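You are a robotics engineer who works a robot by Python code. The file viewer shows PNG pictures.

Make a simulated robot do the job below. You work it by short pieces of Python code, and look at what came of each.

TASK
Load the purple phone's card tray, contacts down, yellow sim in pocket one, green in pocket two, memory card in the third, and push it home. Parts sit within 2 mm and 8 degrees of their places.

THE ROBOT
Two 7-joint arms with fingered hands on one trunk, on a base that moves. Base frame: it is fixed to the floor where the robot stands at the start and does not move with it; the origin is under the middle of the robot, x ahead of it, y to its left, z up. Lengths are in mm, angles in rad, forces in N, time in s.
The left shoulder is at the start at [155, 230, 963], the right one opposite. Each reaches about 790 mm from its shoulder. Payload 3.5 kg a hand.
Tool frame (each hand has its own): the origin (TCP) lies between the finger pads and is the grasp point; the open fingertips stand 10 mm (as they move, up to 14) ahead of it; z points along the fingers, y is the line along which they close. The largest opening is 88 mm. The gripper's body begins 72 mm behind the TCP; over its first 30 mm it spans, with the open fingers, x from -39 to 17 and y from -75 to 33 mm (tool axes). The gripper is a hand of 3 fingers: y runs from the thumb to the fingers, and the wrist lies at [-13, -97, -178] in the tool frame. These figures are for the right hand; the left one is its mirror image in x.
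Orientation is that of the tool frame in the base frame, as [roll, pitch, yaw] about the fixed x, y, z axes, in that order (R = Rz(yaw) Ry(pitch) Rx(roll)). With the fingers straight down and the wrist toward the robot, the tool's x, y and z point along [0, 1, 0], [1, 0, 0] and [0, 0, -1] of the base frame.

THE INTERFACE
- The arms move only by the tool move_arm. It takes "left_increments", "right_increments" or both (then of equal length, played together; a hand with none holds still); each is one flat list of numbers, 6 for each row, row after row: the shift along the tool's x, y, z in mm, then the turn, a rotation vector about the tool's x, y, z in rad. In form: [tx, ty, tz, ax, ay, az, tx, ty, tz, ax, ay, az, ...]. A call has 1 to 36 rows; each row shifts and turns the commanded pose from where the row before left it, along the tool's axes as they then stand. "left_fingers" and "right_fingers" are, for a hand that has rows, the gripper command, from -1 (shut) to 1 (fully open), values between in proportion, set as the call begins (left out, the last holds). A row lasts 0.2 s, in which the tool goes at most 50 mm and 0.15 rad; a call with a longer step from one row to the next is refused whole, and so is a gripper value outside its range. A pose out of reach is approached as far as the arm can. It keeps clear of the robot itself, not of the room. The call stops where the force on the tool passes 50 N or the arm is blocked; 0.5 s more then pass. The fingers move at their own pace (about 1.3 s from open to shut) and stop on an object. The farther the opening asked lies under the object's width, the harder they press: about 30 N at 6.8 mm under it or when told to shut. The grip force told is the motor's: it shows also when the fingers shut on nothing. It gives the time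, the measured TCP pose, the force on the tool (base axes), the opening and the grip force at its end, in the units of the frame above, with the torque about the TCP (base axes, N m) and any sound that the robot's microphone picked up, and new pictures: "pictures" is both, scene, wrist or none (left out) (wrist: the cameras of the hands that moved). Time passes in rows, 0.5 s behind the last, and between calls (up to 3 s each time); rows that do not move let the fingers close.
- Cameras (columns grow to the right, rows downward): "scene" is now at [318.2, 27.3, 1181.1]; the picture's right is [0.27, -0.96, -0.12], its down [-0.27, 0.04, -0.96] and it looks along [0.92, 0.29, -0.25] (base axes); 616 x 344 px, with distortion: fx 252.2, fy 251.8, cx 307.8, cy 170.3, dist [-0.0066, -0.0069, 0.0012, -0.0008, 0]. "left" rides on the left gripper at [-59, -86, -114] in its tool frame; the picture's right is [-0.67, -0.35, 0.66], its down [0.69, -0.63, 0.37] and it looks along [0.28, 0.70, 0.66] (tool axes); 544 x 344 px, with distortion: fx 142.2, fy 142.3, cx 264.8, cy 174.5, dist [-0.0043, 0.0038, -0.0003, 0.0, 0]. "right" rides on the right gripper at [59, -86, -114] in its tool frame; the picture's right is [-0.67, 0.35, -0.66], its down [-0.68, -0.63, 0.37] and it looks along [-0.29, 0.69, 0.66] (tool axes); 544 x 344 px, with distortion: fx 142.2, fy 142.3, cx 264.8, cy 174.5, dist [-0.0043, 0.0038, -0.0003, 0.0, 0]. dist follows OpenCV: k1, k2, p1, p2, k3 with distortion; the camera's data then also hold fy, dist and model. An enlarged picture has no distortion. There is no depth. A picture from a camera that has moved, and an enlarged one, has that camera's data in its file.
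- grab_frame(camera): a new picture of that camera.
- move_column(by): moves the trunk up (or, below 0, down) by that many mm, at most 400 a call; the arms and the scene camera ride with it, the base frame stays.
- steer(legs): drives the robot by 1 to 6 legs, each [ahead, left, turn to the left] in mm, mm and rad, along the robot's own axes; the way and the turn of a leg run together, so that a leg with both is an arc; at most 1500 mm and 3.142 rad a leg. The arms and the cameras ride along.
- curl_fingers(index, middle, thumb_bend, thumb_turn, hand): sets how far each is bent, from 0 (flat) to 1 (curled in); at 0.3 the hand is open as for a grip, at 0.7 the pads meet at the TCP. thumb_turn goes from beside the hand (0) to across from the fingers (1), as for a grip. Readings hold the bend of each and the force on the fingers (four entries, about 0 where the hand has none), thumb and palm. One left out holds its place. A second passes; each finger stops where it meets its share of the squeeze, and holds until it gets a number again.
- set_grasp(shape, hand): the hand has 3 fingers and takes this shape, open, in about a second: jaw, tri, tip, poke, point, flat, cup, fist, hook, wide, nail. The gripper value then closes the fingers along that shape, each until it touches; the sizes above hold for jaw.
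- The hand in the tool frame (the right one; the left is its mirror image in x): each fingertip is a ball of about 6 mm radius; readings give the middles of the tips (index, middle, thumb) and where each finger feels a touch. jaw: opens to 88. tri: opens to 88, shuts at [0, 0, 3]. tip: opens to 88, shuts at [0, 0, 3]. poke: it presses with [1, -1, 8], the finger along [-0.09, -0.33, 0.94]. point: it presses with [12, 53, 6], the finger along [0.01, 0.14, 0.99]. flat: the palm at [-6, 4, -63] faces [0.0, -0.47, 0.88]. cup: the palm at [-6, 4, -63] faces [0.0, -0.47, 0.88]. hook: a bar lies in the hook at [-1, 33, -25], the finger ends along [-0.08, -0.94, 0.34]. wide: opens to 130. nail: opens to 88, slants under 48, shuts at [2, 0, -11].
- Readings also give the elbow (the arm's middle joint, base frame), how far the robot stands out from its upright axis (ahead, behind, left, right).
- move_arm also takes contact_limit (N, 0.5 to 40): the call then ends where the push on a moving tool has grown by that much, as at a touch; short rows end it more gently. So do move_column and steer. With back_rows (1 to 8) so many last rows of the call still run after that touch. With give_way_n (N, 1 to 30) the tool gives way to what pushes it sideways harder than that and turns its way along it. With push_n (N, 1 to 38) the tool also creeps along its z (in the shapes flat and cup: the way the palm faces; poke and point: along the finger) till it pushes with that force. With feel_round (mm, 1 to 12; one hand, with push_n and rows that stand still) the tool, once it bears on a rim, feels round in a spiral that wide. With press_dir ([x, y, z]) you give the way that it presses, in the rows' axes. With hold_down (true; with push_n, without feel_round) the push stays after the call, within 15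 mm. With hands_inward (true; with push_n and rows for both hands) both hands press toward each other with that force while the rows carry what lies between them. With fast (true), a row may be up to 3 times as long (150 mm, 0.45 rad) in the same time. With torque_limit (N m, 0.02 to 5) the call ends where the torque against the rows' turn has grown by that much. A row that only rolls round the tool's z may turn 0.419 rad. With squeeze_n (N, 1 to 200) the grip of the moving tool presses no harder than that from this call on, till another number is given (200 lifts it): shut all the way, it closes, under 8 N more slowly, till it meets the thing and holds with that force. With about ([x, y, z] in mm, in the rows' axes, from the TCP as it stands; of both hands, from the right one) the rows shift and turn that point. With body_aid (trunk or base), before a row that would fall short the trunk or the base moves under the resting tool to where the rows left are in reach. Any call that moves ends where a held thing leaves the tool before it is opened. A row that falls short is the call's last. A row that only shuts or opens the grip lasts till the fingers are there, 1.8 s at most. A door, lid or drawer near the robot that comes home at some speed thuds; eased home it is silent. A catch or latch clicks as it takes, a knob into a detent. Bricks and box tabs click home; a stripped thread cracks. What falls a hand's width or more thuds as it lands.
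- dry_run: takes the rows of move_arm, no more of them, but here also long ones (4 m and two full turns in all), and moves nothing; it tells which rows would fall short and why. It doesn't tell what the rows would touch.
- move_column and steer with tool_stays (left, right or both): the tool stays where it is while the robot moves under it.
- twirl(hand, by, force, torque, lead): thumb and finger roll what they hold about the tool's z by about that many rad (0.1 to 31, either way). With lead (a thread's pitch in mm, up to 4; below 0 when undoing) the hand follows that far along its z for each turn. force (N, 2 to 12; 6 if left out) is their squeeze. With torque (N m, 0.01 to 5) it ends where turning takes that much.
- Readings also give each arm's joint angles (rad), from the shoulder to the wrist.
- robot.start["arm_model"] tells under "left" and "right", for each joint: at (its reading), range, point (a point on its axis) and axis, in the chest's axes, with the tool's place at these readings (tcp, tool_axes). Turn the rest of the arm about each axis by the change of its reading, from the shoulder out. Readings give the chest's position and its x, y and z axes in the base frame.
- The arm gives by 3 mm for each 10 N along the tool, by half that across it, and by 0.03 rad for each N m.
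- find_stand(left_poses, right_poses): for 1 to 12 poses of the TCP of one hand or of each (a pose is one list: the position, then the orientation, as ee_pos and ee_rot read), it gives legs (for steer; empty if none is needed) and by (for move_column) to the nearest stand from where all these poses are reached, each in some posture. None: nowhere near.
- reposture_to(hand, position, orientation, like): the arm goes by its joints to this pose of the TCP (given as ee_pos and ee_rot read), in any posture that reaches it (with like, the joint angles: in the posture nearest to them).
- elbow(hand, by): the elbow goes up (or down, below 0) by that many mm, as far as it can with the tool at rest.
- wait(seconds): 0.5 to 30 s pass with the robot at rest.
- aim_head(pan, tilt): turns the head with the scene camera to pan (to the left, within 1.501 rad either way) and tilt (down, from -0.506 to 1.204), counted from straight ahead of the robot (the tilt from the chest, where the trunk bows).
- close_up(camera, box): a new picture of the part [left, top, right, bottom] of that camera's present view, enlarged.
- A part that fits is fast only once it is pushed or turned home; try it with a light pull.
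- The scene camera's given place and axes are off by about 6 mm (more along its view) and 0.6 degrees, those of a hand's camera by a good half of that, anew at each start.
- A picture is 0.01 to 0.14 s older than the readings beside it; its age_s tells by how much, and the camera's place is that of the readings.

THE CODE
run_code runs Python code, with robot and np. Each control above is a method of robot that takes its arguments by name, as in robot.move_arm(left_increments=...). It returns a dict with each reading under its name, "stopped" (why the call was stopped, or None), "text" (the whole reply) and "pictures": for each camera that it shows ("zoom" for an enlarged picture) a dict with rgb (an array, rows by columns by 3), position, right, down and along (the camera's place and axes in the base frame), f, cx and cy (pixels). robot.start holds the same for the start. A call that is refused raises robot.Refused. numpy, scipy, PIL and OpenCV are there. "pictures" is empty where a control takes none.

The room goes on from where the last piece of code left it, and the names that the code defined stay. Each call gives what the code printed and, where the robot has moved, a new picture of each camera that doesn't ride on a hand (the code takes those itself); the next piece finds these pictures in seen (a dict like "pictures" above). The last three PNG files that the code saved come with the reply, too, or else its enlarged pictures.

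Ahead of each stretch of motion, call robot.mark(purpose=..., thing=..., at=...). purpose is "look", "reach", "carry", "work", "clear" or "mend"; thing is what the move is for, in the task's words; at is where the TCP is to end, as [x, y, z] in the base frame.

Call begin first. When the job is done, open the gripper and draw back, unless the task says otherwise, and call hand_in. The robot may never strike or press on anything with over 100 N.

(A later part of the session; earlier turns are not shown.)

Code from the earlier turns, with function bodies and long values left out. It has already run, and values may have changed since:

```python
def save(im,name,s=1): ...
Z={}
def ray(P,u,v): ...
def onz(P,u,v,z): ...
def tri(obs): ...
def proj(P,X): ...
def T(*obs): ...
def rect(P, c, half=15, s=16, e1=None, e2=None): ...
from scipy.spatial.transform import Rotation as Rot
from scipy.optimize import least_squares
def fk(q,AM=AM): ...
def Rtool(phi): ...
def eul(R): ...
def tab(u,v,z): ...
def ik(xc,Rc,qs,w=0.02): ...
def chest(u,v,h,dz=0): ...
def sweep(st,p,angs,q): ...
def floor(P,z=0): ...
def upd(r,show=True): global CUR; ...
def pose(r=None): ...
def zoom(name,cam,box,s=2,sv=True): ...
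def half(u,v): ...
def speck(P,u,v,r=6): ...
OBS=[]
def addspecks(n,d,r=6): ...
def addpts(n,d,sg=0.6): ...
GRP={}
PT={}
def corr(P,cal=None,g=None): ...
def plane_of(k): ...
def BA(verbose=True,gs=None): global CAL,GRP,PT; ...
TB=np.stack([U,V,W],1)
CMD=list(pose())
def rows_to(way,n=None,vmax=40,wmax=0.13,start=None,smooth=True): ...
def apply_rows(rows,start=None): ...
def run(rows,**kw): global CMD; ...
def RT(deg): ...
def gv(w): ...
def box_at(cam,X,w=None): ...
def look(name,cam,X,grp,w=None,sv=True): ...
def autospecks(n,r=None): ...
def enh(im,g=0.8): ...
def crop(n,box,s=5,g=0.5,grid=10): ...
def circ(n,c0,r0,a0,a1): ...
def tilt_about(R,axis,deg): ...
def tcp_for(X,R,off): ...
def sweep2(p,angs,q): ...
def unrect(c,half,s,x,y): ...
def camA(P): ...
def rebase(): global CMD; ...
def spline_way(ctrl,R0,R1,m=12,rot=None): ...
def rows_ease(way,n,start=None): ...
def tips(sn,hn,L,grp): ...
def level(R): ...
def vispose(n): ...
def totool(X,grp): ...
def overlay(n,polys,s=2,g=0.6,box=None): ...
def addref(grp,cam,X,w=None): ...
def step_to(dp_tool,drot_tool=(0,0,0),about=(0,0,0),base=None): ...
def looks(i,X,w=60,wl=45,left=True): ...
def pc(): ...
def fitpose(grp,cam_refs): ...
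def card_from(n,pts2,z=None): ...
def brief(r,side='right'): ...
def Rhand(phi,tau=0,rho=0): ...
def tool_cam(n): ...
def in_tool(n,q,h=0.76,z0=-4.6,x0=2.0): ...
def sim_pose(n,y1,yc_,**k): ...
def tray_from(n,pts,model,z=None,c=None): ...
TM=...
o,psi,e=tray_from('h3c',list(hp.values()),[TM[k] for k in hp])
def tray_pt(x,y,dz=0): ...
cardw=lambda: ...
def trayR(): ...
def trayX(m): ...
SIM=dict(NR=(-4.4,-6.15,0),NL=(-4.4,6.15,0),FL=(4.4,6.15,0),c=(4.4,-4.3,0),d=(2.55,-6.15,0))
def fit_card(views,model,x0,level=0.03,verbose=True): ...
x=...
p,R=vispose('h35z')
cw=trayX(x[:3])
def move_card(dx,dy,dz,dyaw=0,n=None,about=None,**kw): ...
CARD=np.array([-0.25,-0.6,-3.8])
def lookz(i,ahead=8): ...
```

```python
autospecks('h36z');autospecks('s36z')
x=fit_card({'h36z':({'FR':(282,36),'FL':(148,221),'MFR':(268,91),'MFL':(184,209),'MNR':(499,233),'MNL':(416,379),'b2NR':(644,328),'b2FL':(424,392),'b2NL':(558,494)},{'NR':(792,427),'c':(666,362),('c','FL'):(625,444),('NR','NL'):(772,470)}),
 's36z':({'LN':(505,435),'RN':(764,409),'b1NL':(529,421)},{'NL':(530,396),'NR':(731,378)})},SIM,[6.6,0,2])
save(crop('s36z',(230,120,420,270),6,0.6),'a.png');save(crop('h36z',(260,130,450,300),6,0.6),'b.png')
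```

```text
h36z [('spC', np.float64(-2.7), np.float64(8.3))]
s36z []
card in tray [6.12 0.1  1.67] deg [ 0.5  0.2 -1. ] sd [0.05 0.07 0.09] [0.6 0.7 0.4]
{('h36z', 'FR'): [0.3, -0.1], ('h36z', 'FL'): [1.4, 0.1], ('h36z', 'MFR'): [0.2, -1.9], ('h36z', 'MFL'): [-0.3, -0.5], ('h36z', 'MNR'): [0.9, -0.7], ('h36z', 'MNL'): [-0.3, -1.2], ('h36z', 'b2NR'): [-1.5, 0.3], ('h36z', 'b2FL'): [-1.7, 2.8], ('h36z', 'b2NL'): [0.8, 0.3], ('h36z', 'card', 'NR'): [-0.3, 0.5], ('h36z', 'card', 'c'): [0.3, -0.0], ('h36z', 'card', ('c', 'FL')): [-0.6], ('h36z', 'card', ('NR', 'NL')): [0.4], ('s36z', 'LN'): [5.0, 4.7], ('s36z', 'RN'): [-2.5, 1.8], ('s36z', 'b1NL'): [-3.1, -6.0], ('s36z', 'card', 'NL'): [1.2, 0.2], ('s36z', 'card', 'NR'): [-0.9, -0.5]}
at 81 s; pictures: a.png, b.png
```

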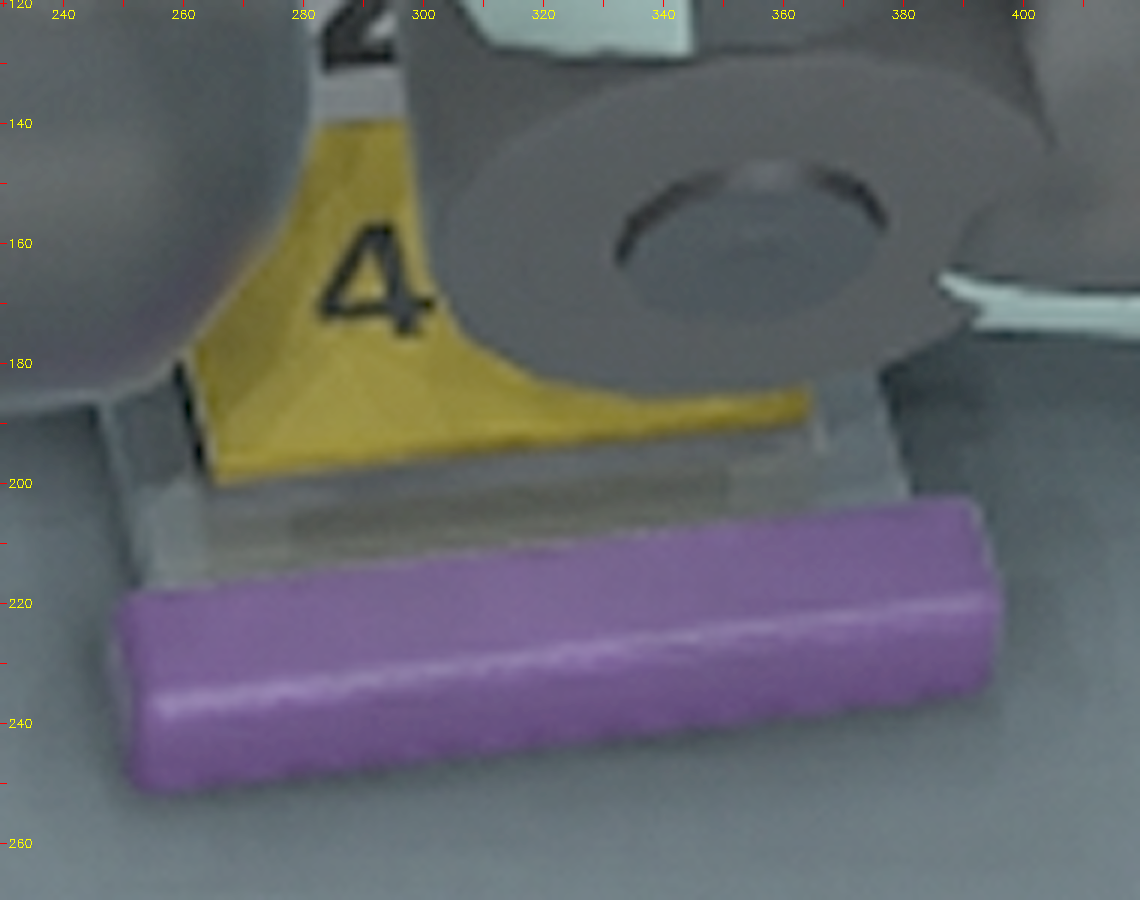

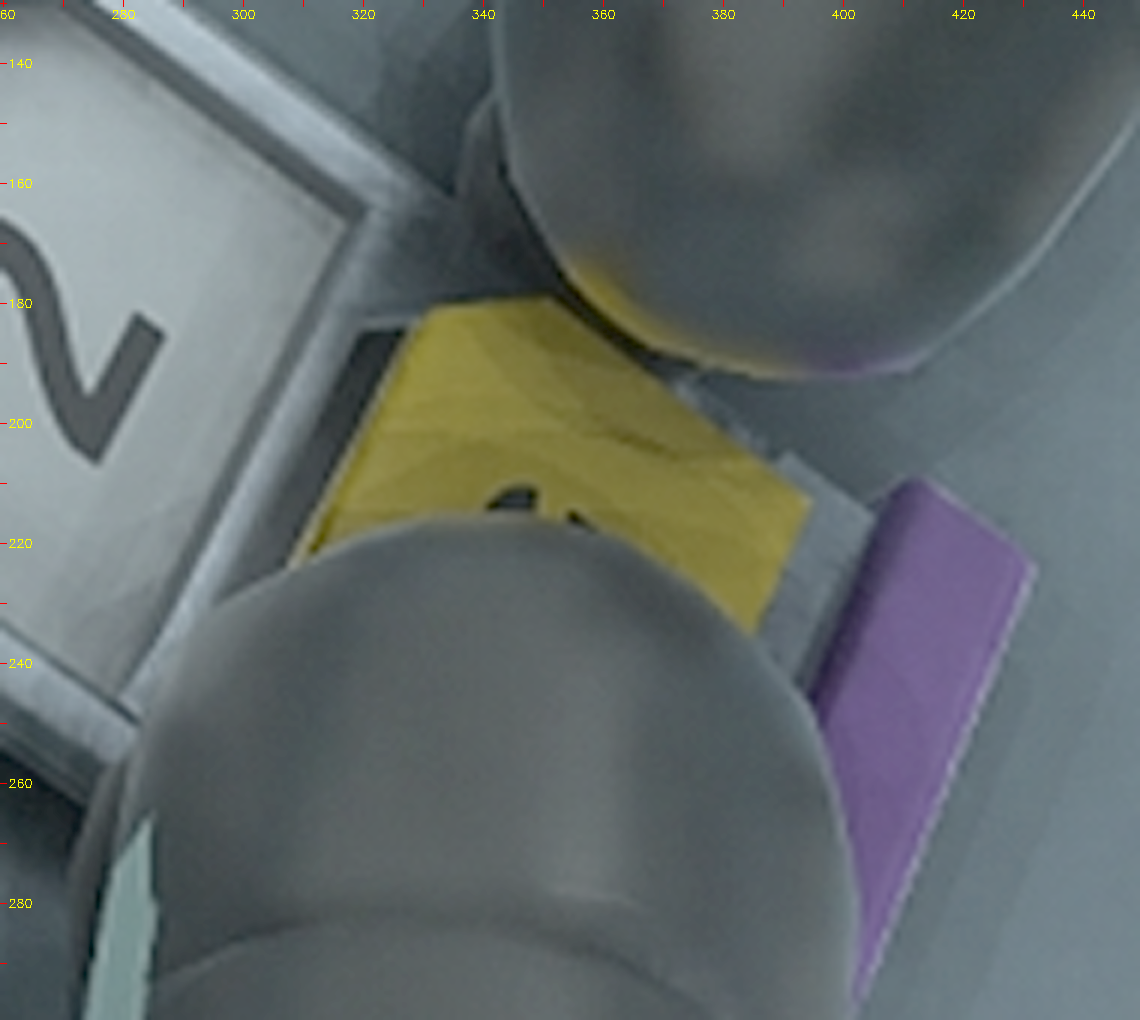

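```python
def d2(u,v): return (2*u+.5,2*v+.5)
x=fit_card({'h36z':({'FR':(282,36),'FL':(148,221),'MFR':(268,91),'MFL':(184,209),'MNR':(499,233),'MNL':(416,379),'b2NR':d2(321.5,163.5),'b2FL':(424,392),'b2NL':d2(278.5,246.5),'b1c':d2(318,184)},{'NR':d2(394.5,212.8),'c':d2(331,180.5),'d':d2(351,178.7),('c','FL'):d2(312,218),('NR','NL'):d2(385,233)}),
 's36z':({'b1NL':d2(263,204),'b1NR':d2(367.5,194.5)},{'NL':d2(264.8,197.5),'NR':d2(365,187.8),('c','FL'):d2(290,139.5)})},SIM,[6.6,0,2])
def traypolys():
    P=lambda ks:[trayX(TM[k]) for k in ks]
    return [(P(['LN','FL','FR','RN']),(255,0,0)),(P(['b1NL','b1FL','b1c','b1d','b1NR']),(0,255,0)),(P(['b2NL','b2FL','b2c','b2d','b2NR']),(0,255,0)),(P(['MNL','MFL','MFR','MNR']),(0,255,0))]
def cardpoly(x,model): return ([tray_pt(0,0)+trayR()@(x[:3]+Rot.from_rotvec(x[3:6]).as_matrix()@np.array(q,float)) for q in model.values()],(0,0,255))
save(overlay('s36z',traypolys()+[cardpoly(x,SIM)],6,box=(230,120,420,270)),'a.png');save(overlay('h36z',traypolys()+[cardpoly(x,SIM)],6,box=(260,130,450,300)),'b.png')
```

```text
card in tray [6.22 0.01 1.46] deg [-1.  -0.5 -1.4] sd [0.05 0.07 0.09] [0.6 0.5 0.4]
{('h36z', 'FR'): [0.4, 0.6], ('h36z', 'FL'): [1.4, 0.3], ('h36z', 'MFR'): [0.2, -1.4], ('h36z', 'MFL'): [-0.4, -0.3], ('h36z', 'MNR'): [0.4, 0.0], ('h36z', 'MNL'): [-0.9, -0.8], ('h36z', 'b2NR'): [-1.8, 1.7], ('h36z', 'b2FL'): [-2.4, 3.2], ('h36z', 'b2NL'): [0.3, 1.3], ('h36z', 'b1c'): [3.5, -7.2], ('h36z', 'card', 'NR'): [-0.4, 1.8], ('h36z', 'card', 'c'): [2.2, -0.4], ('h36z', 'card', 'd'): [-2.0, -0.3], ('h36z', 'card', ('c', 'FL')): [-0.2], ('h36z', 'card', ('NR', 'NL')): [0.1], ('s36z', 'b1NL'): [-0.7, 2.9], ('s36z', 'b1NR'): [-0.9, -1.4], ('s36z', 'card', 'NL'): [1.0, -0.3], ('s36z', 'card', 'NR'): [-0.2, -1.4], ('s36z', 'card', ('c',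 'FL')): [0.9]}
at 81 s; pictures: a.png, b.png
```

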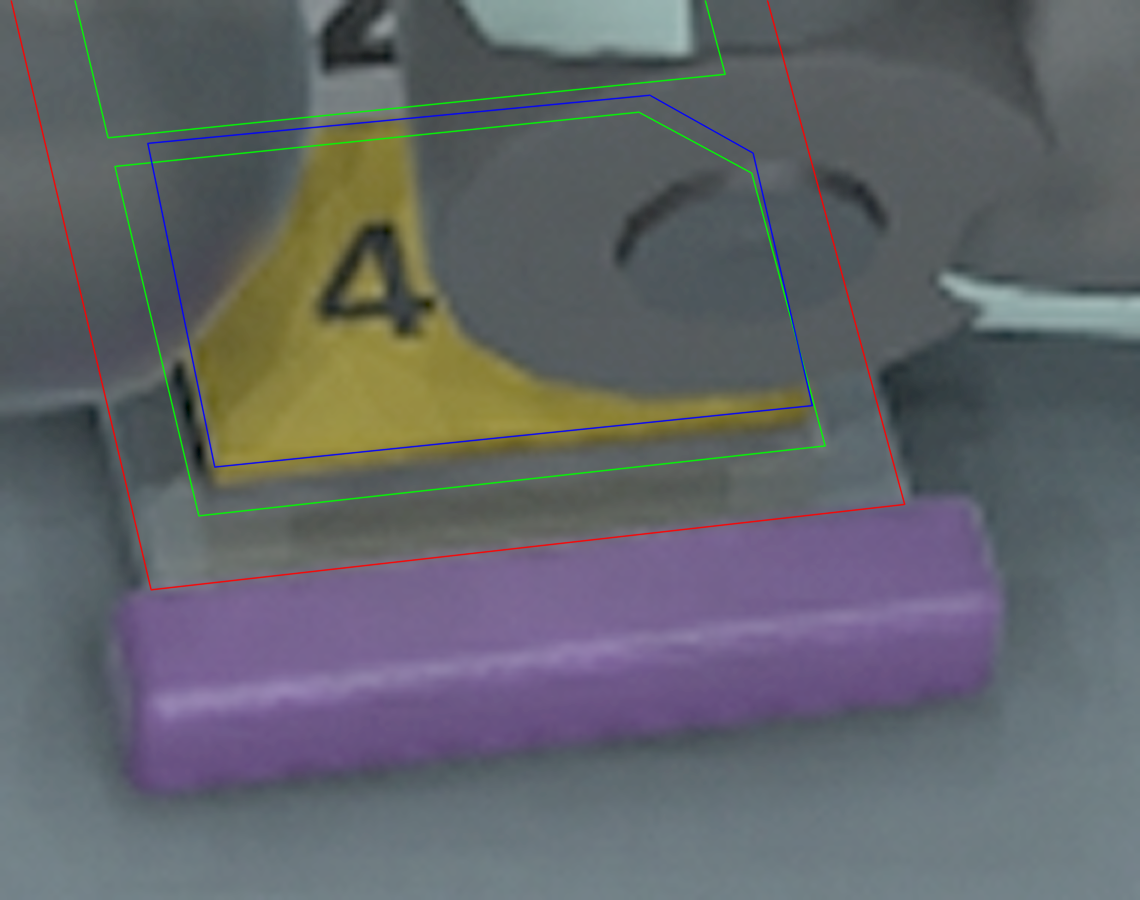

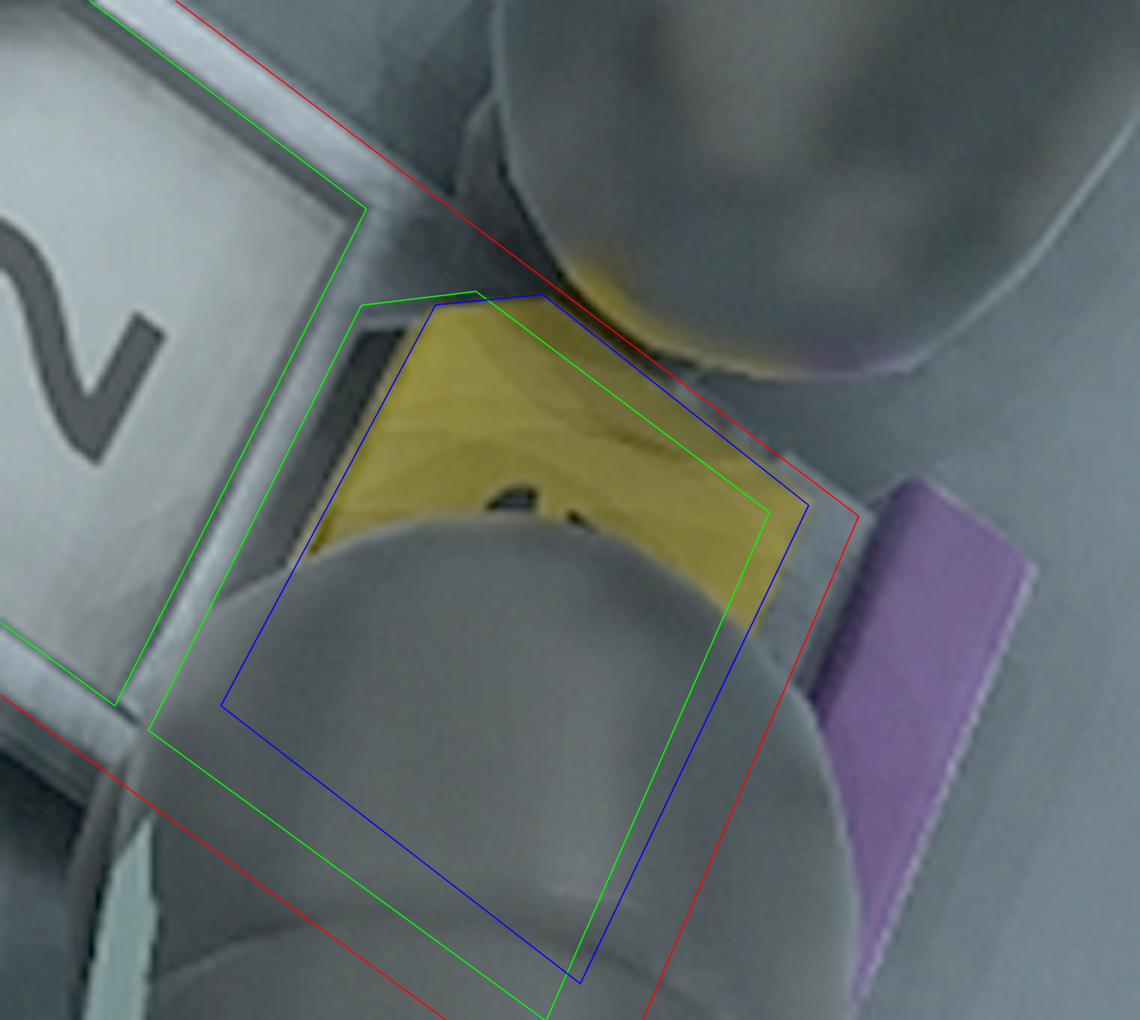

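```python
p,R=pose()
robot.mark(purpose='carry',thing='yellow sim',at=[float(a) for a in p+trayR()@np.array([.35,0,-1.0])])
r=move_card(0.35,0,-1.0,0.7,n=2)
lookz(37)
```

```text
t 81.3 stopped None
ee_pos [789.4, 88.3, 820.0]; ee_rot [3.14, -0.144, -0.211]; wrist_force [0.9, 1.2, 0.5]; width 8.2; grip_force 3.2; finger forces [2.1, 0.1, 0.1, 0.0, 2.2, 0.1]; fingertips [[3.4, 8.3, -10.5], [-6.9, -2.6, -45.0], [2.5, -11.3, -11.7]]; touch [[-1.6, 6.0, -5.9], None, [-1.6, -7.1, -6.0]]; bend [0.74, 0.97, 0.5, 1.0]; joint angles [2.325, 1.084, -1.759, 2.058, -2.274, 2.447, -0.808]
meas-cmd (tab) [0.55 0.2  0.31] rot mrad [ 1.   1.7 -5.2] TCP tab [ 779.18 -154.39  820.  ]
at 81 s; pictures: scene, a1.png, a2.png
```

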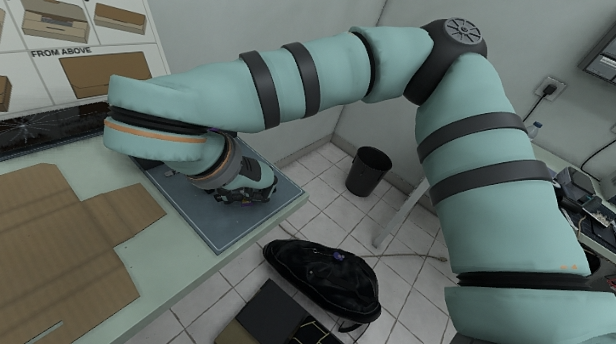

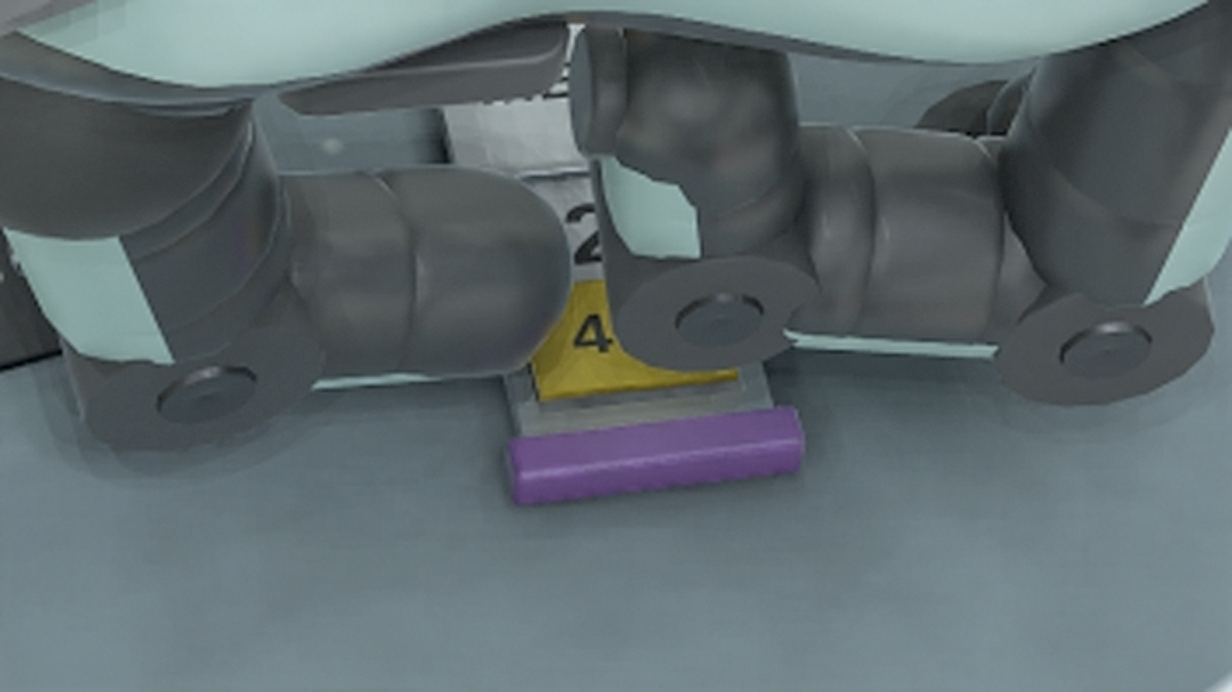

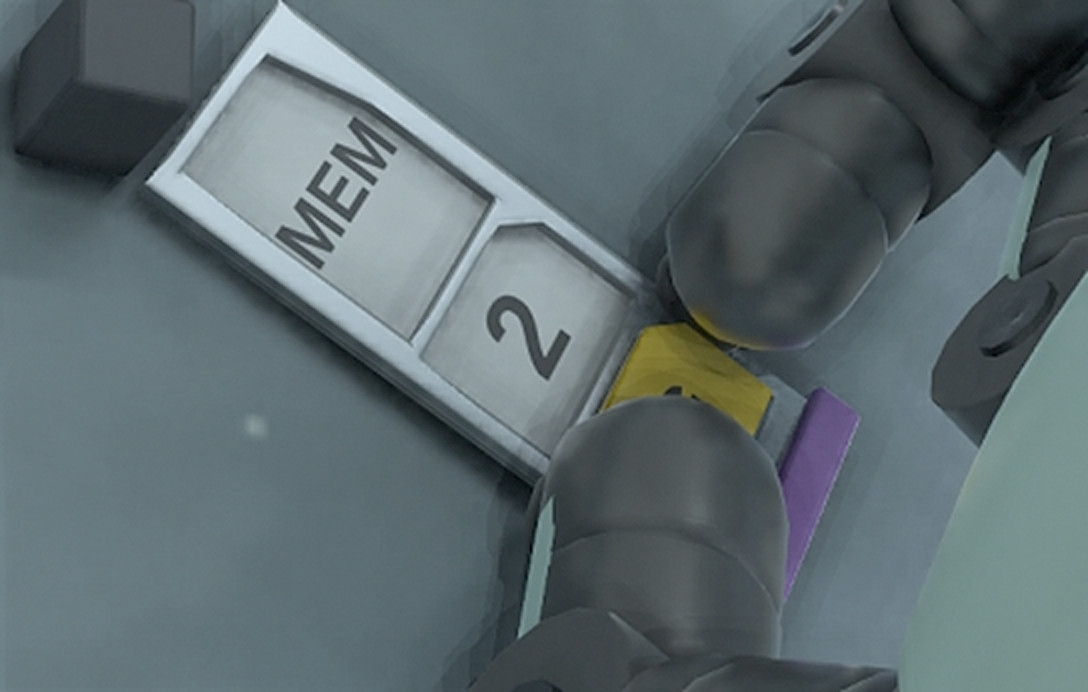

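```python
save(crop('s37z',(230,120,420,270),6,0.6),'a.png');save(crop('h37z',(255,110,445,280),6,0.6),'b.png')
```

```text
at 81 s; pictures: a.png, b.png
```

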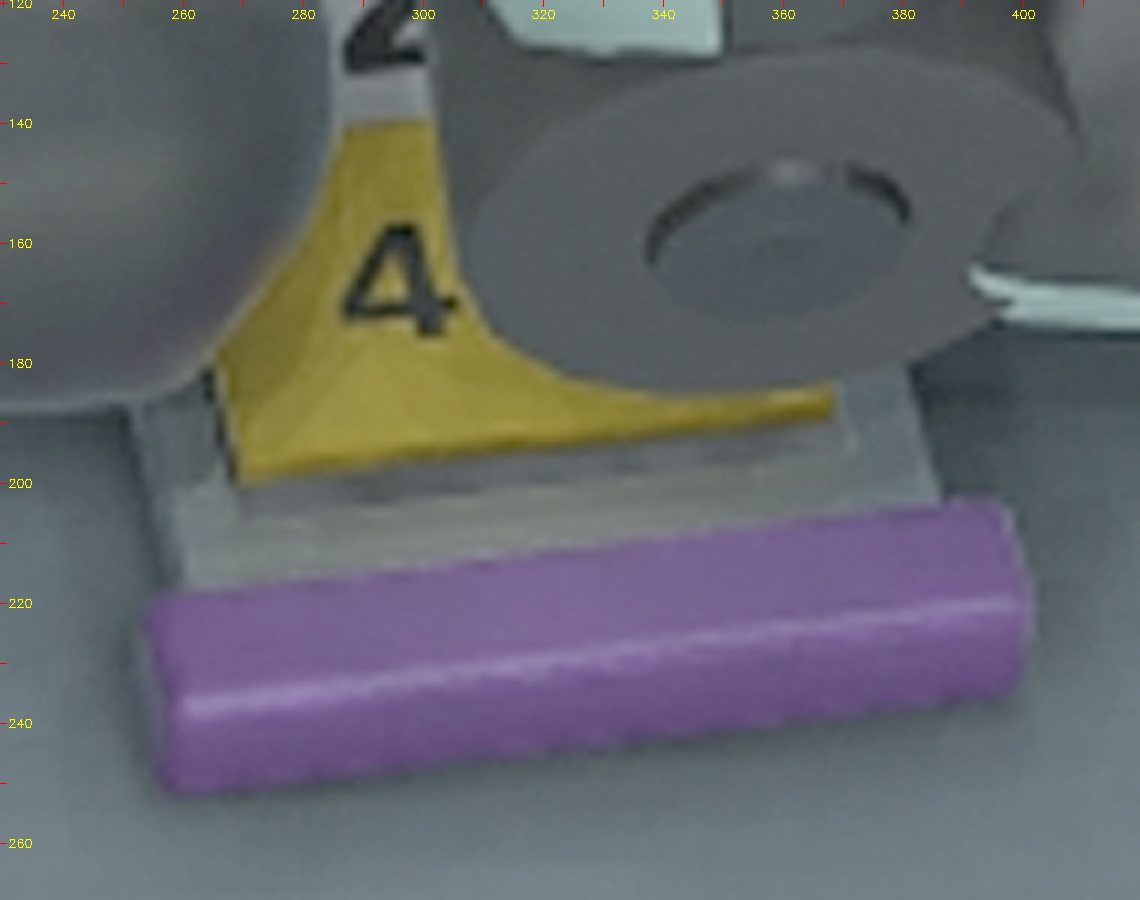

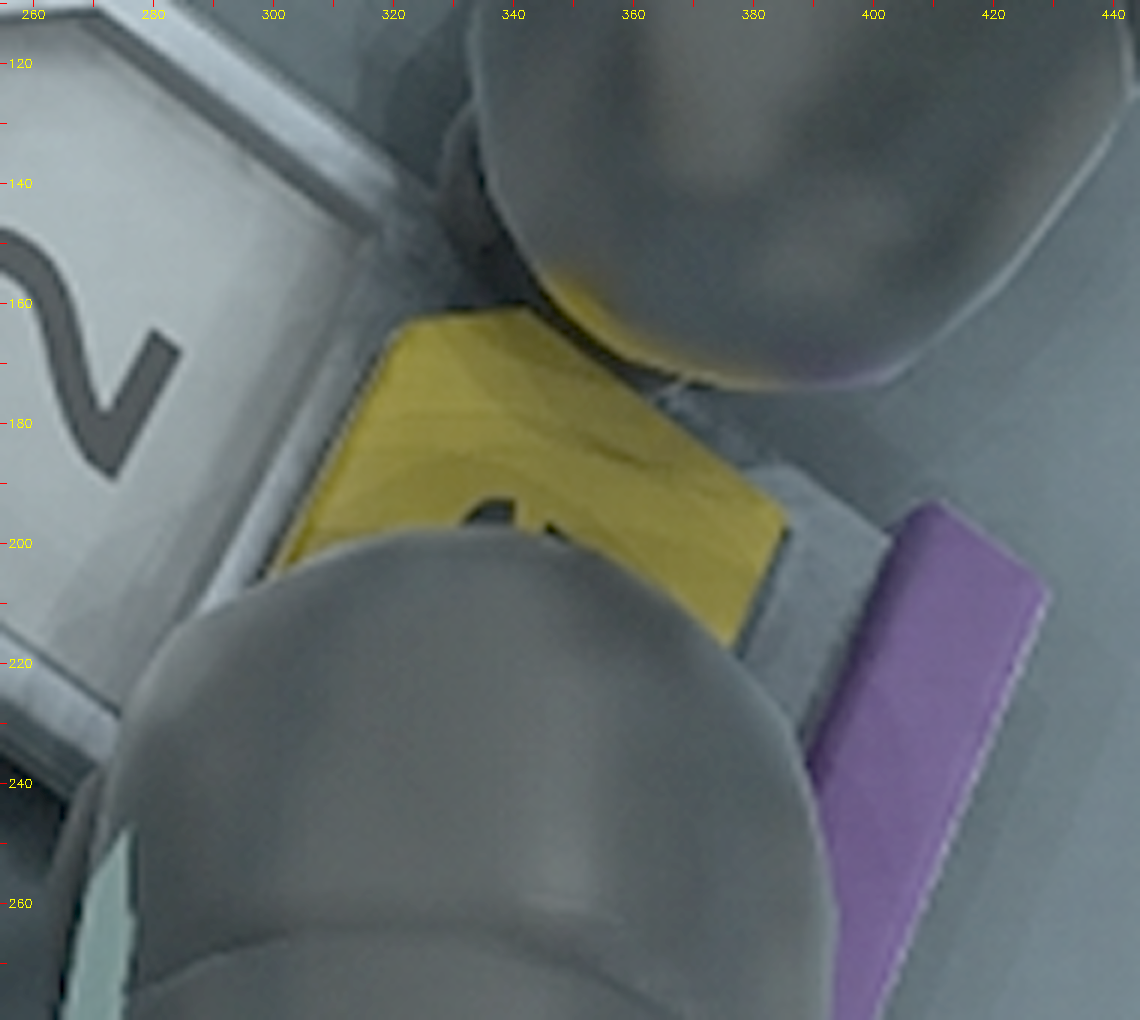

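```python
autospecks('h37z');autospecks('s37z')
x=fit_card({'h37z':({'FR':(280,1),'FL':(146,183),'MFR':(265,55),'MFL':(180,173),'MNR':(495,198),'MNL':(412,343),'b2NR':d2(318.5,147),'b2FL':(419,358),'b2NL':d2(275,229.5)},{'NR':d2(386,195.5),'c':d2(322,163.5),'d':d2(342,160.7),('c','FL'):d2(303,201),('NR','NL'):d2(376.5,216.5)}),
 's37z':({'b1NL':d2(268,205.5),'b1NR':d2(372,195)},{'NL':d2(269,197.8),'NR':d2(368.7,187.3),('c','FL'):d2(294,139.5)})},SIM,[6.6,0,1])
save(overlay('s37z',traypolys()+[cardpoly(x,SIM)],6,box=(230,120,420,270)),'a.png');save(overlay('h37z',traypolys()+[cardpoly(x,SIM)],6,box=(255,110,445,280)),'b.png')
```

```text
h37z [('spC', np.float64(5.6), np.float64(7.7))]
s37z []
card in tray [6.73 0.1  1.  ] deg [-0.7 -0.1 -0.7] sd [0.05 0.07 0.09] [0.6 0.5 0.3]
{('h37z', 'FR'): [-0.2, -0.3], ('h37z', 'FL'): [0.4, 0.9], ('h37z', 'MFR'): [0.4, -1.5], ('h37z', 'MFL'): [0.6, -1.4], ('h37z', 'MNR'): [0.4, 0.1], ('h37z', 'MNL'): [-1.4, -0.6], ('h37z', 'b2NR'): [-0.6, 0.6], ('h37z', 'b2FL'): [-1.9, 1.4], ('h37z', 'b2NL'): [2.0, 0.3], ('h37z', 'card', 'NR'): [-0.6, 0.7], ('h37z', 'card', 'c'): [2.6, -1.1], ('h37z', 'card', 'd'): [-1.6, 0.8], ('h37z', 'card', ('c', 'FL')): [0.4], ('h37z', 'card', ('NR', 'NL')): [-0.9], ('s37z', 'b1NL'): [-0.2, 1.4], ('s37z', 'b1NR'): [0.2, -1.0], ('s37z', 'card', 'NL'): [0.6, -0.6], ('s37z', 'card', 'NR'): [-0.7, -1.2], ('s37z', 'card', ('c', 'FL')): [1.7]}
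at 81 s; pictures: a.png, b.png
```

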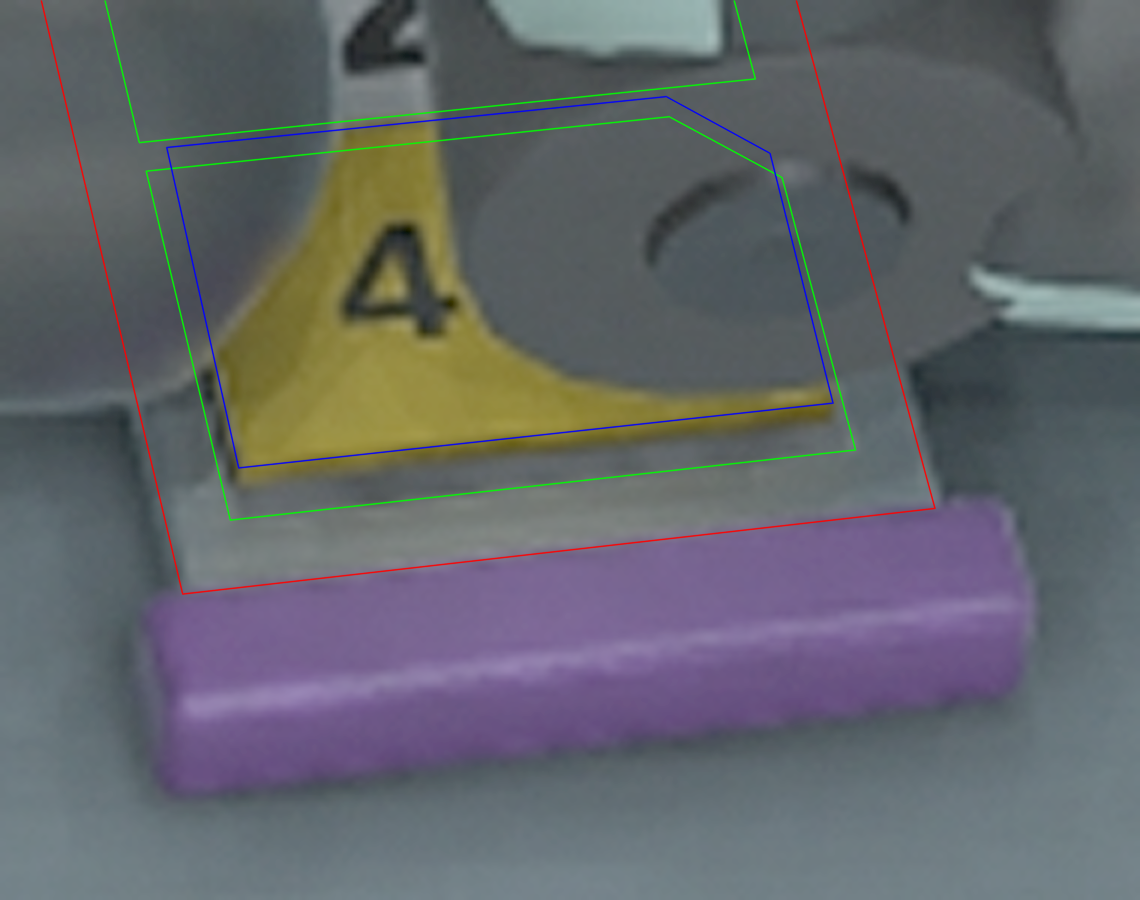

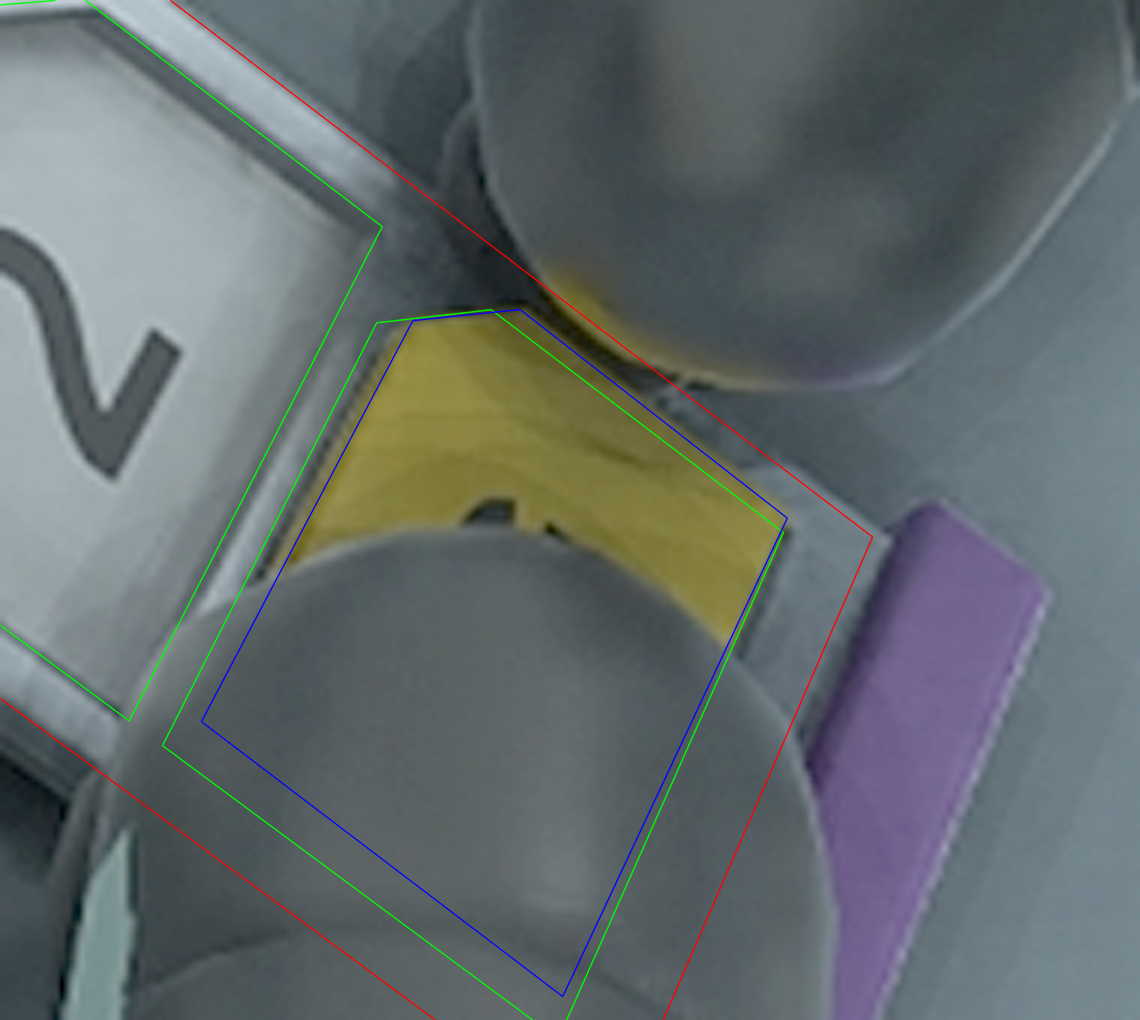

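```python
p,R=pose();rebase()
robot.mark(purpose='clear',thing='yellow sim',at=[float(a) for a in p])
r=run([0.]*12,right_fingers=gv(13))
lookz(38)
```

```text
t 82.6 stopped None
ee_pos [789.5, 88.2, 819.9]; ee_rot [3.14, -0.144, -0.211]; wrist_force [0.1, -0.1, 0.6]; mean force [0.17, 0.0, -0.21]; width 13.7; grip_force 0.0; finger forces [0.1, 0.1, 0.1, 0.0, 0.0, 0.0]; fingertips [[3.7, 12.8, -9.8], [-7.0, -2.0, -39.7], [2.8, -13.2, -12.2]]; bend [0.72, 0.94, 0.5, 1.0]; joint angles [2.325, 1.084, -1.759, 2.058, -2.274, 2.447, -0.808]
meas-cmd (tab) [ 0.07 -0.13 -0.1 ] rot mrad [0. 0. 0.] TCP tab [ 779.24 -154.51  819.9 ]
at 83 s; pictures: scene, a1.png, a2.png
```

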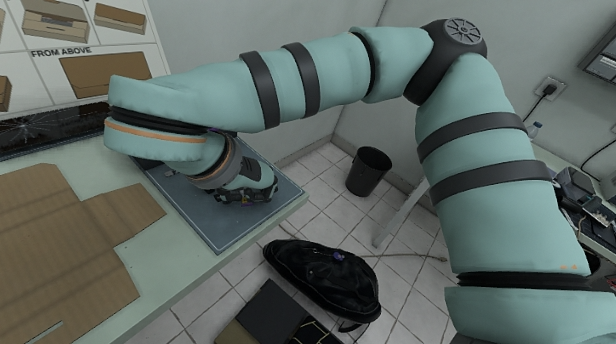

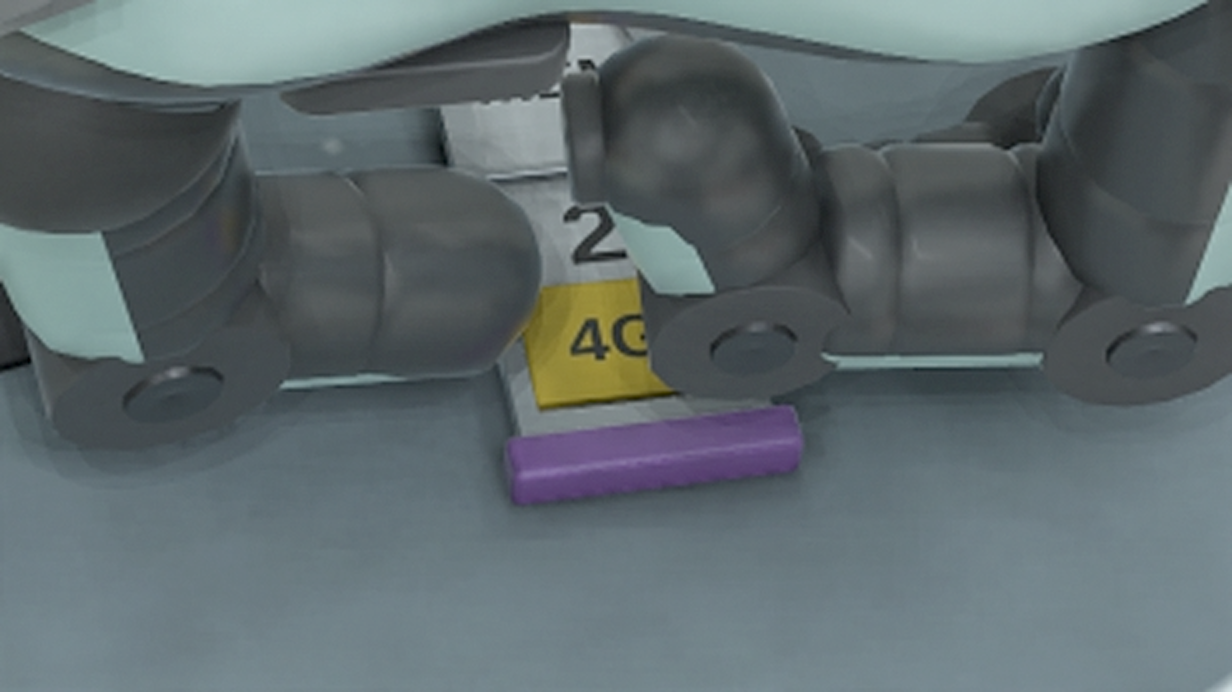

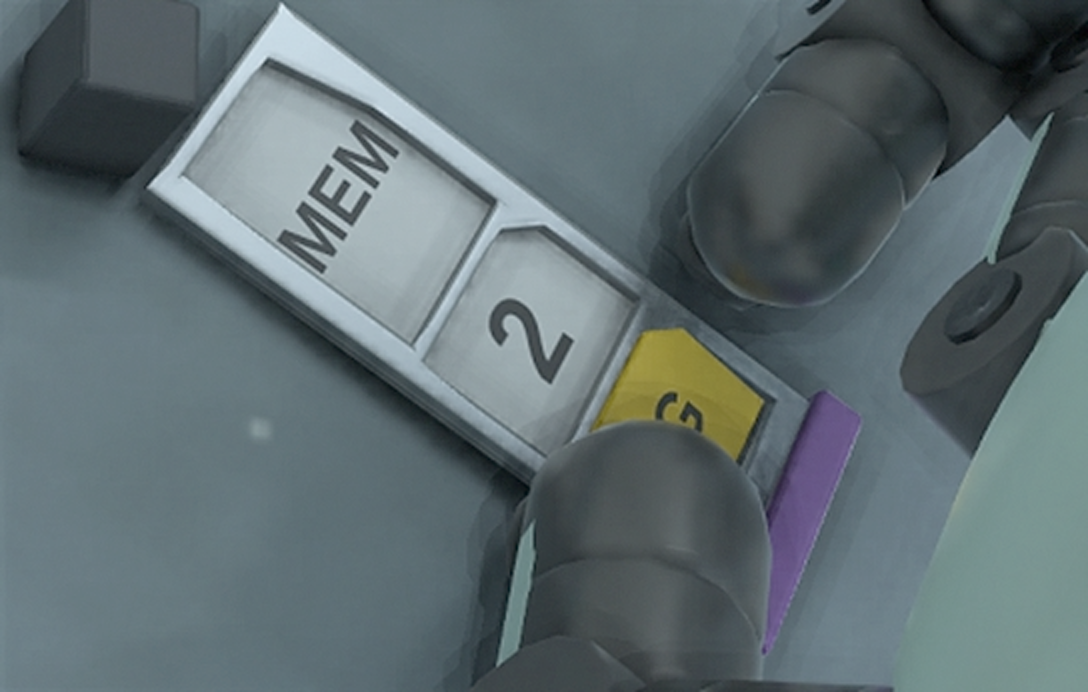

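```python
look('h38y','right',tray_pt(7,-2),'R38',w=30,sv=False);look('s38y','scene',tray_pt(7,0),'S38',w=24,sv=False)
save(enh(Z['h38y']['rgb'],0.6),'a.png',2);save(enh(Z['s38y']['rgb'],0.6),'b.png',2)
```

```text
at 83 s; pictures: a.png, b.png
```

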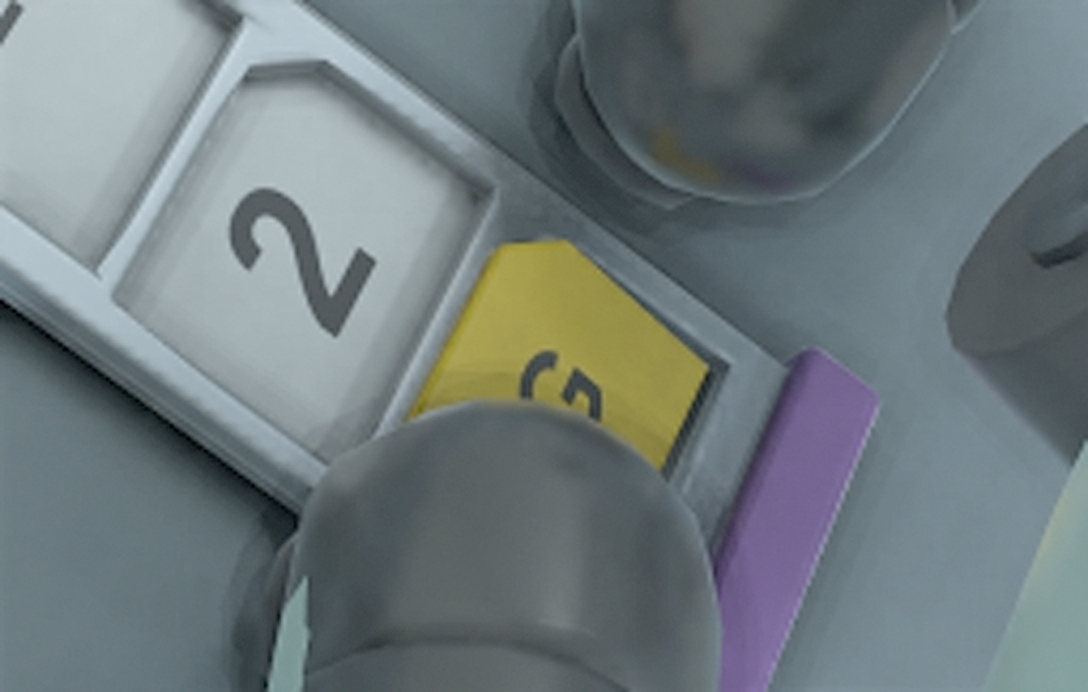

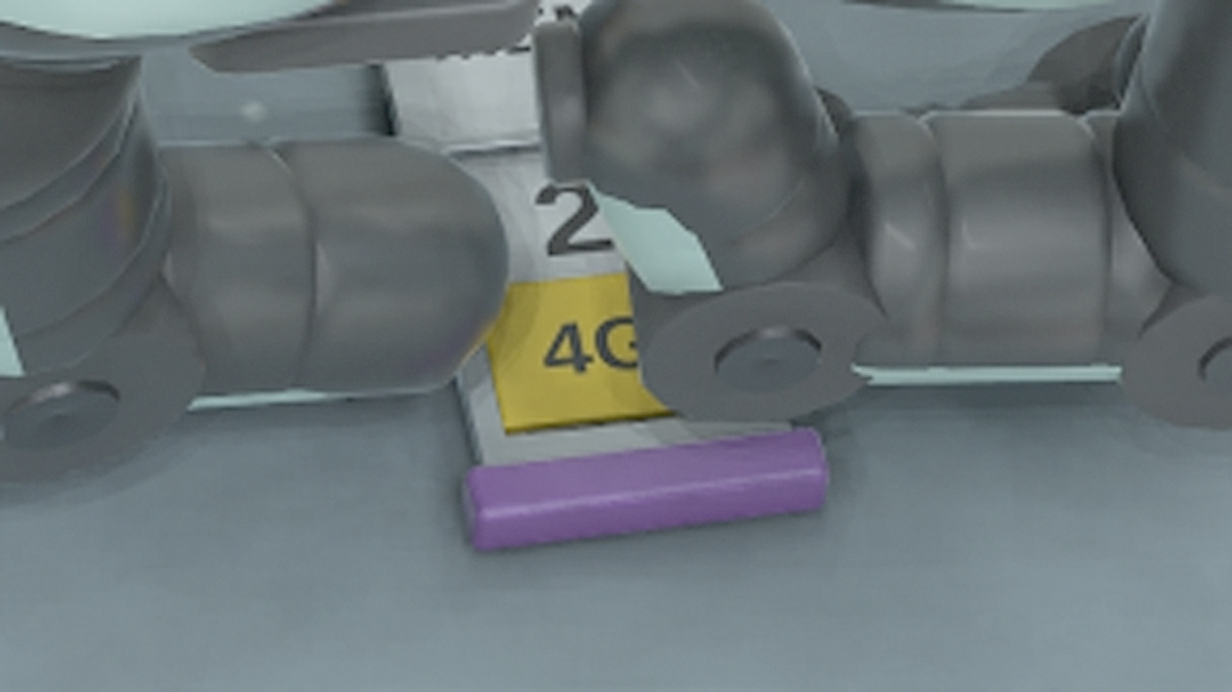

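```python
save(crop('s38z',(230,120,420,270),6,0.6),'a.png');save(crop('h38z',(255,110,445,280),6,0.6),'b.png');save(crop('h38y',(170,80,400,270),5,0.6),'c.png')
```

```text
at 83 s; pictures: a.png, b.png, c.png
```

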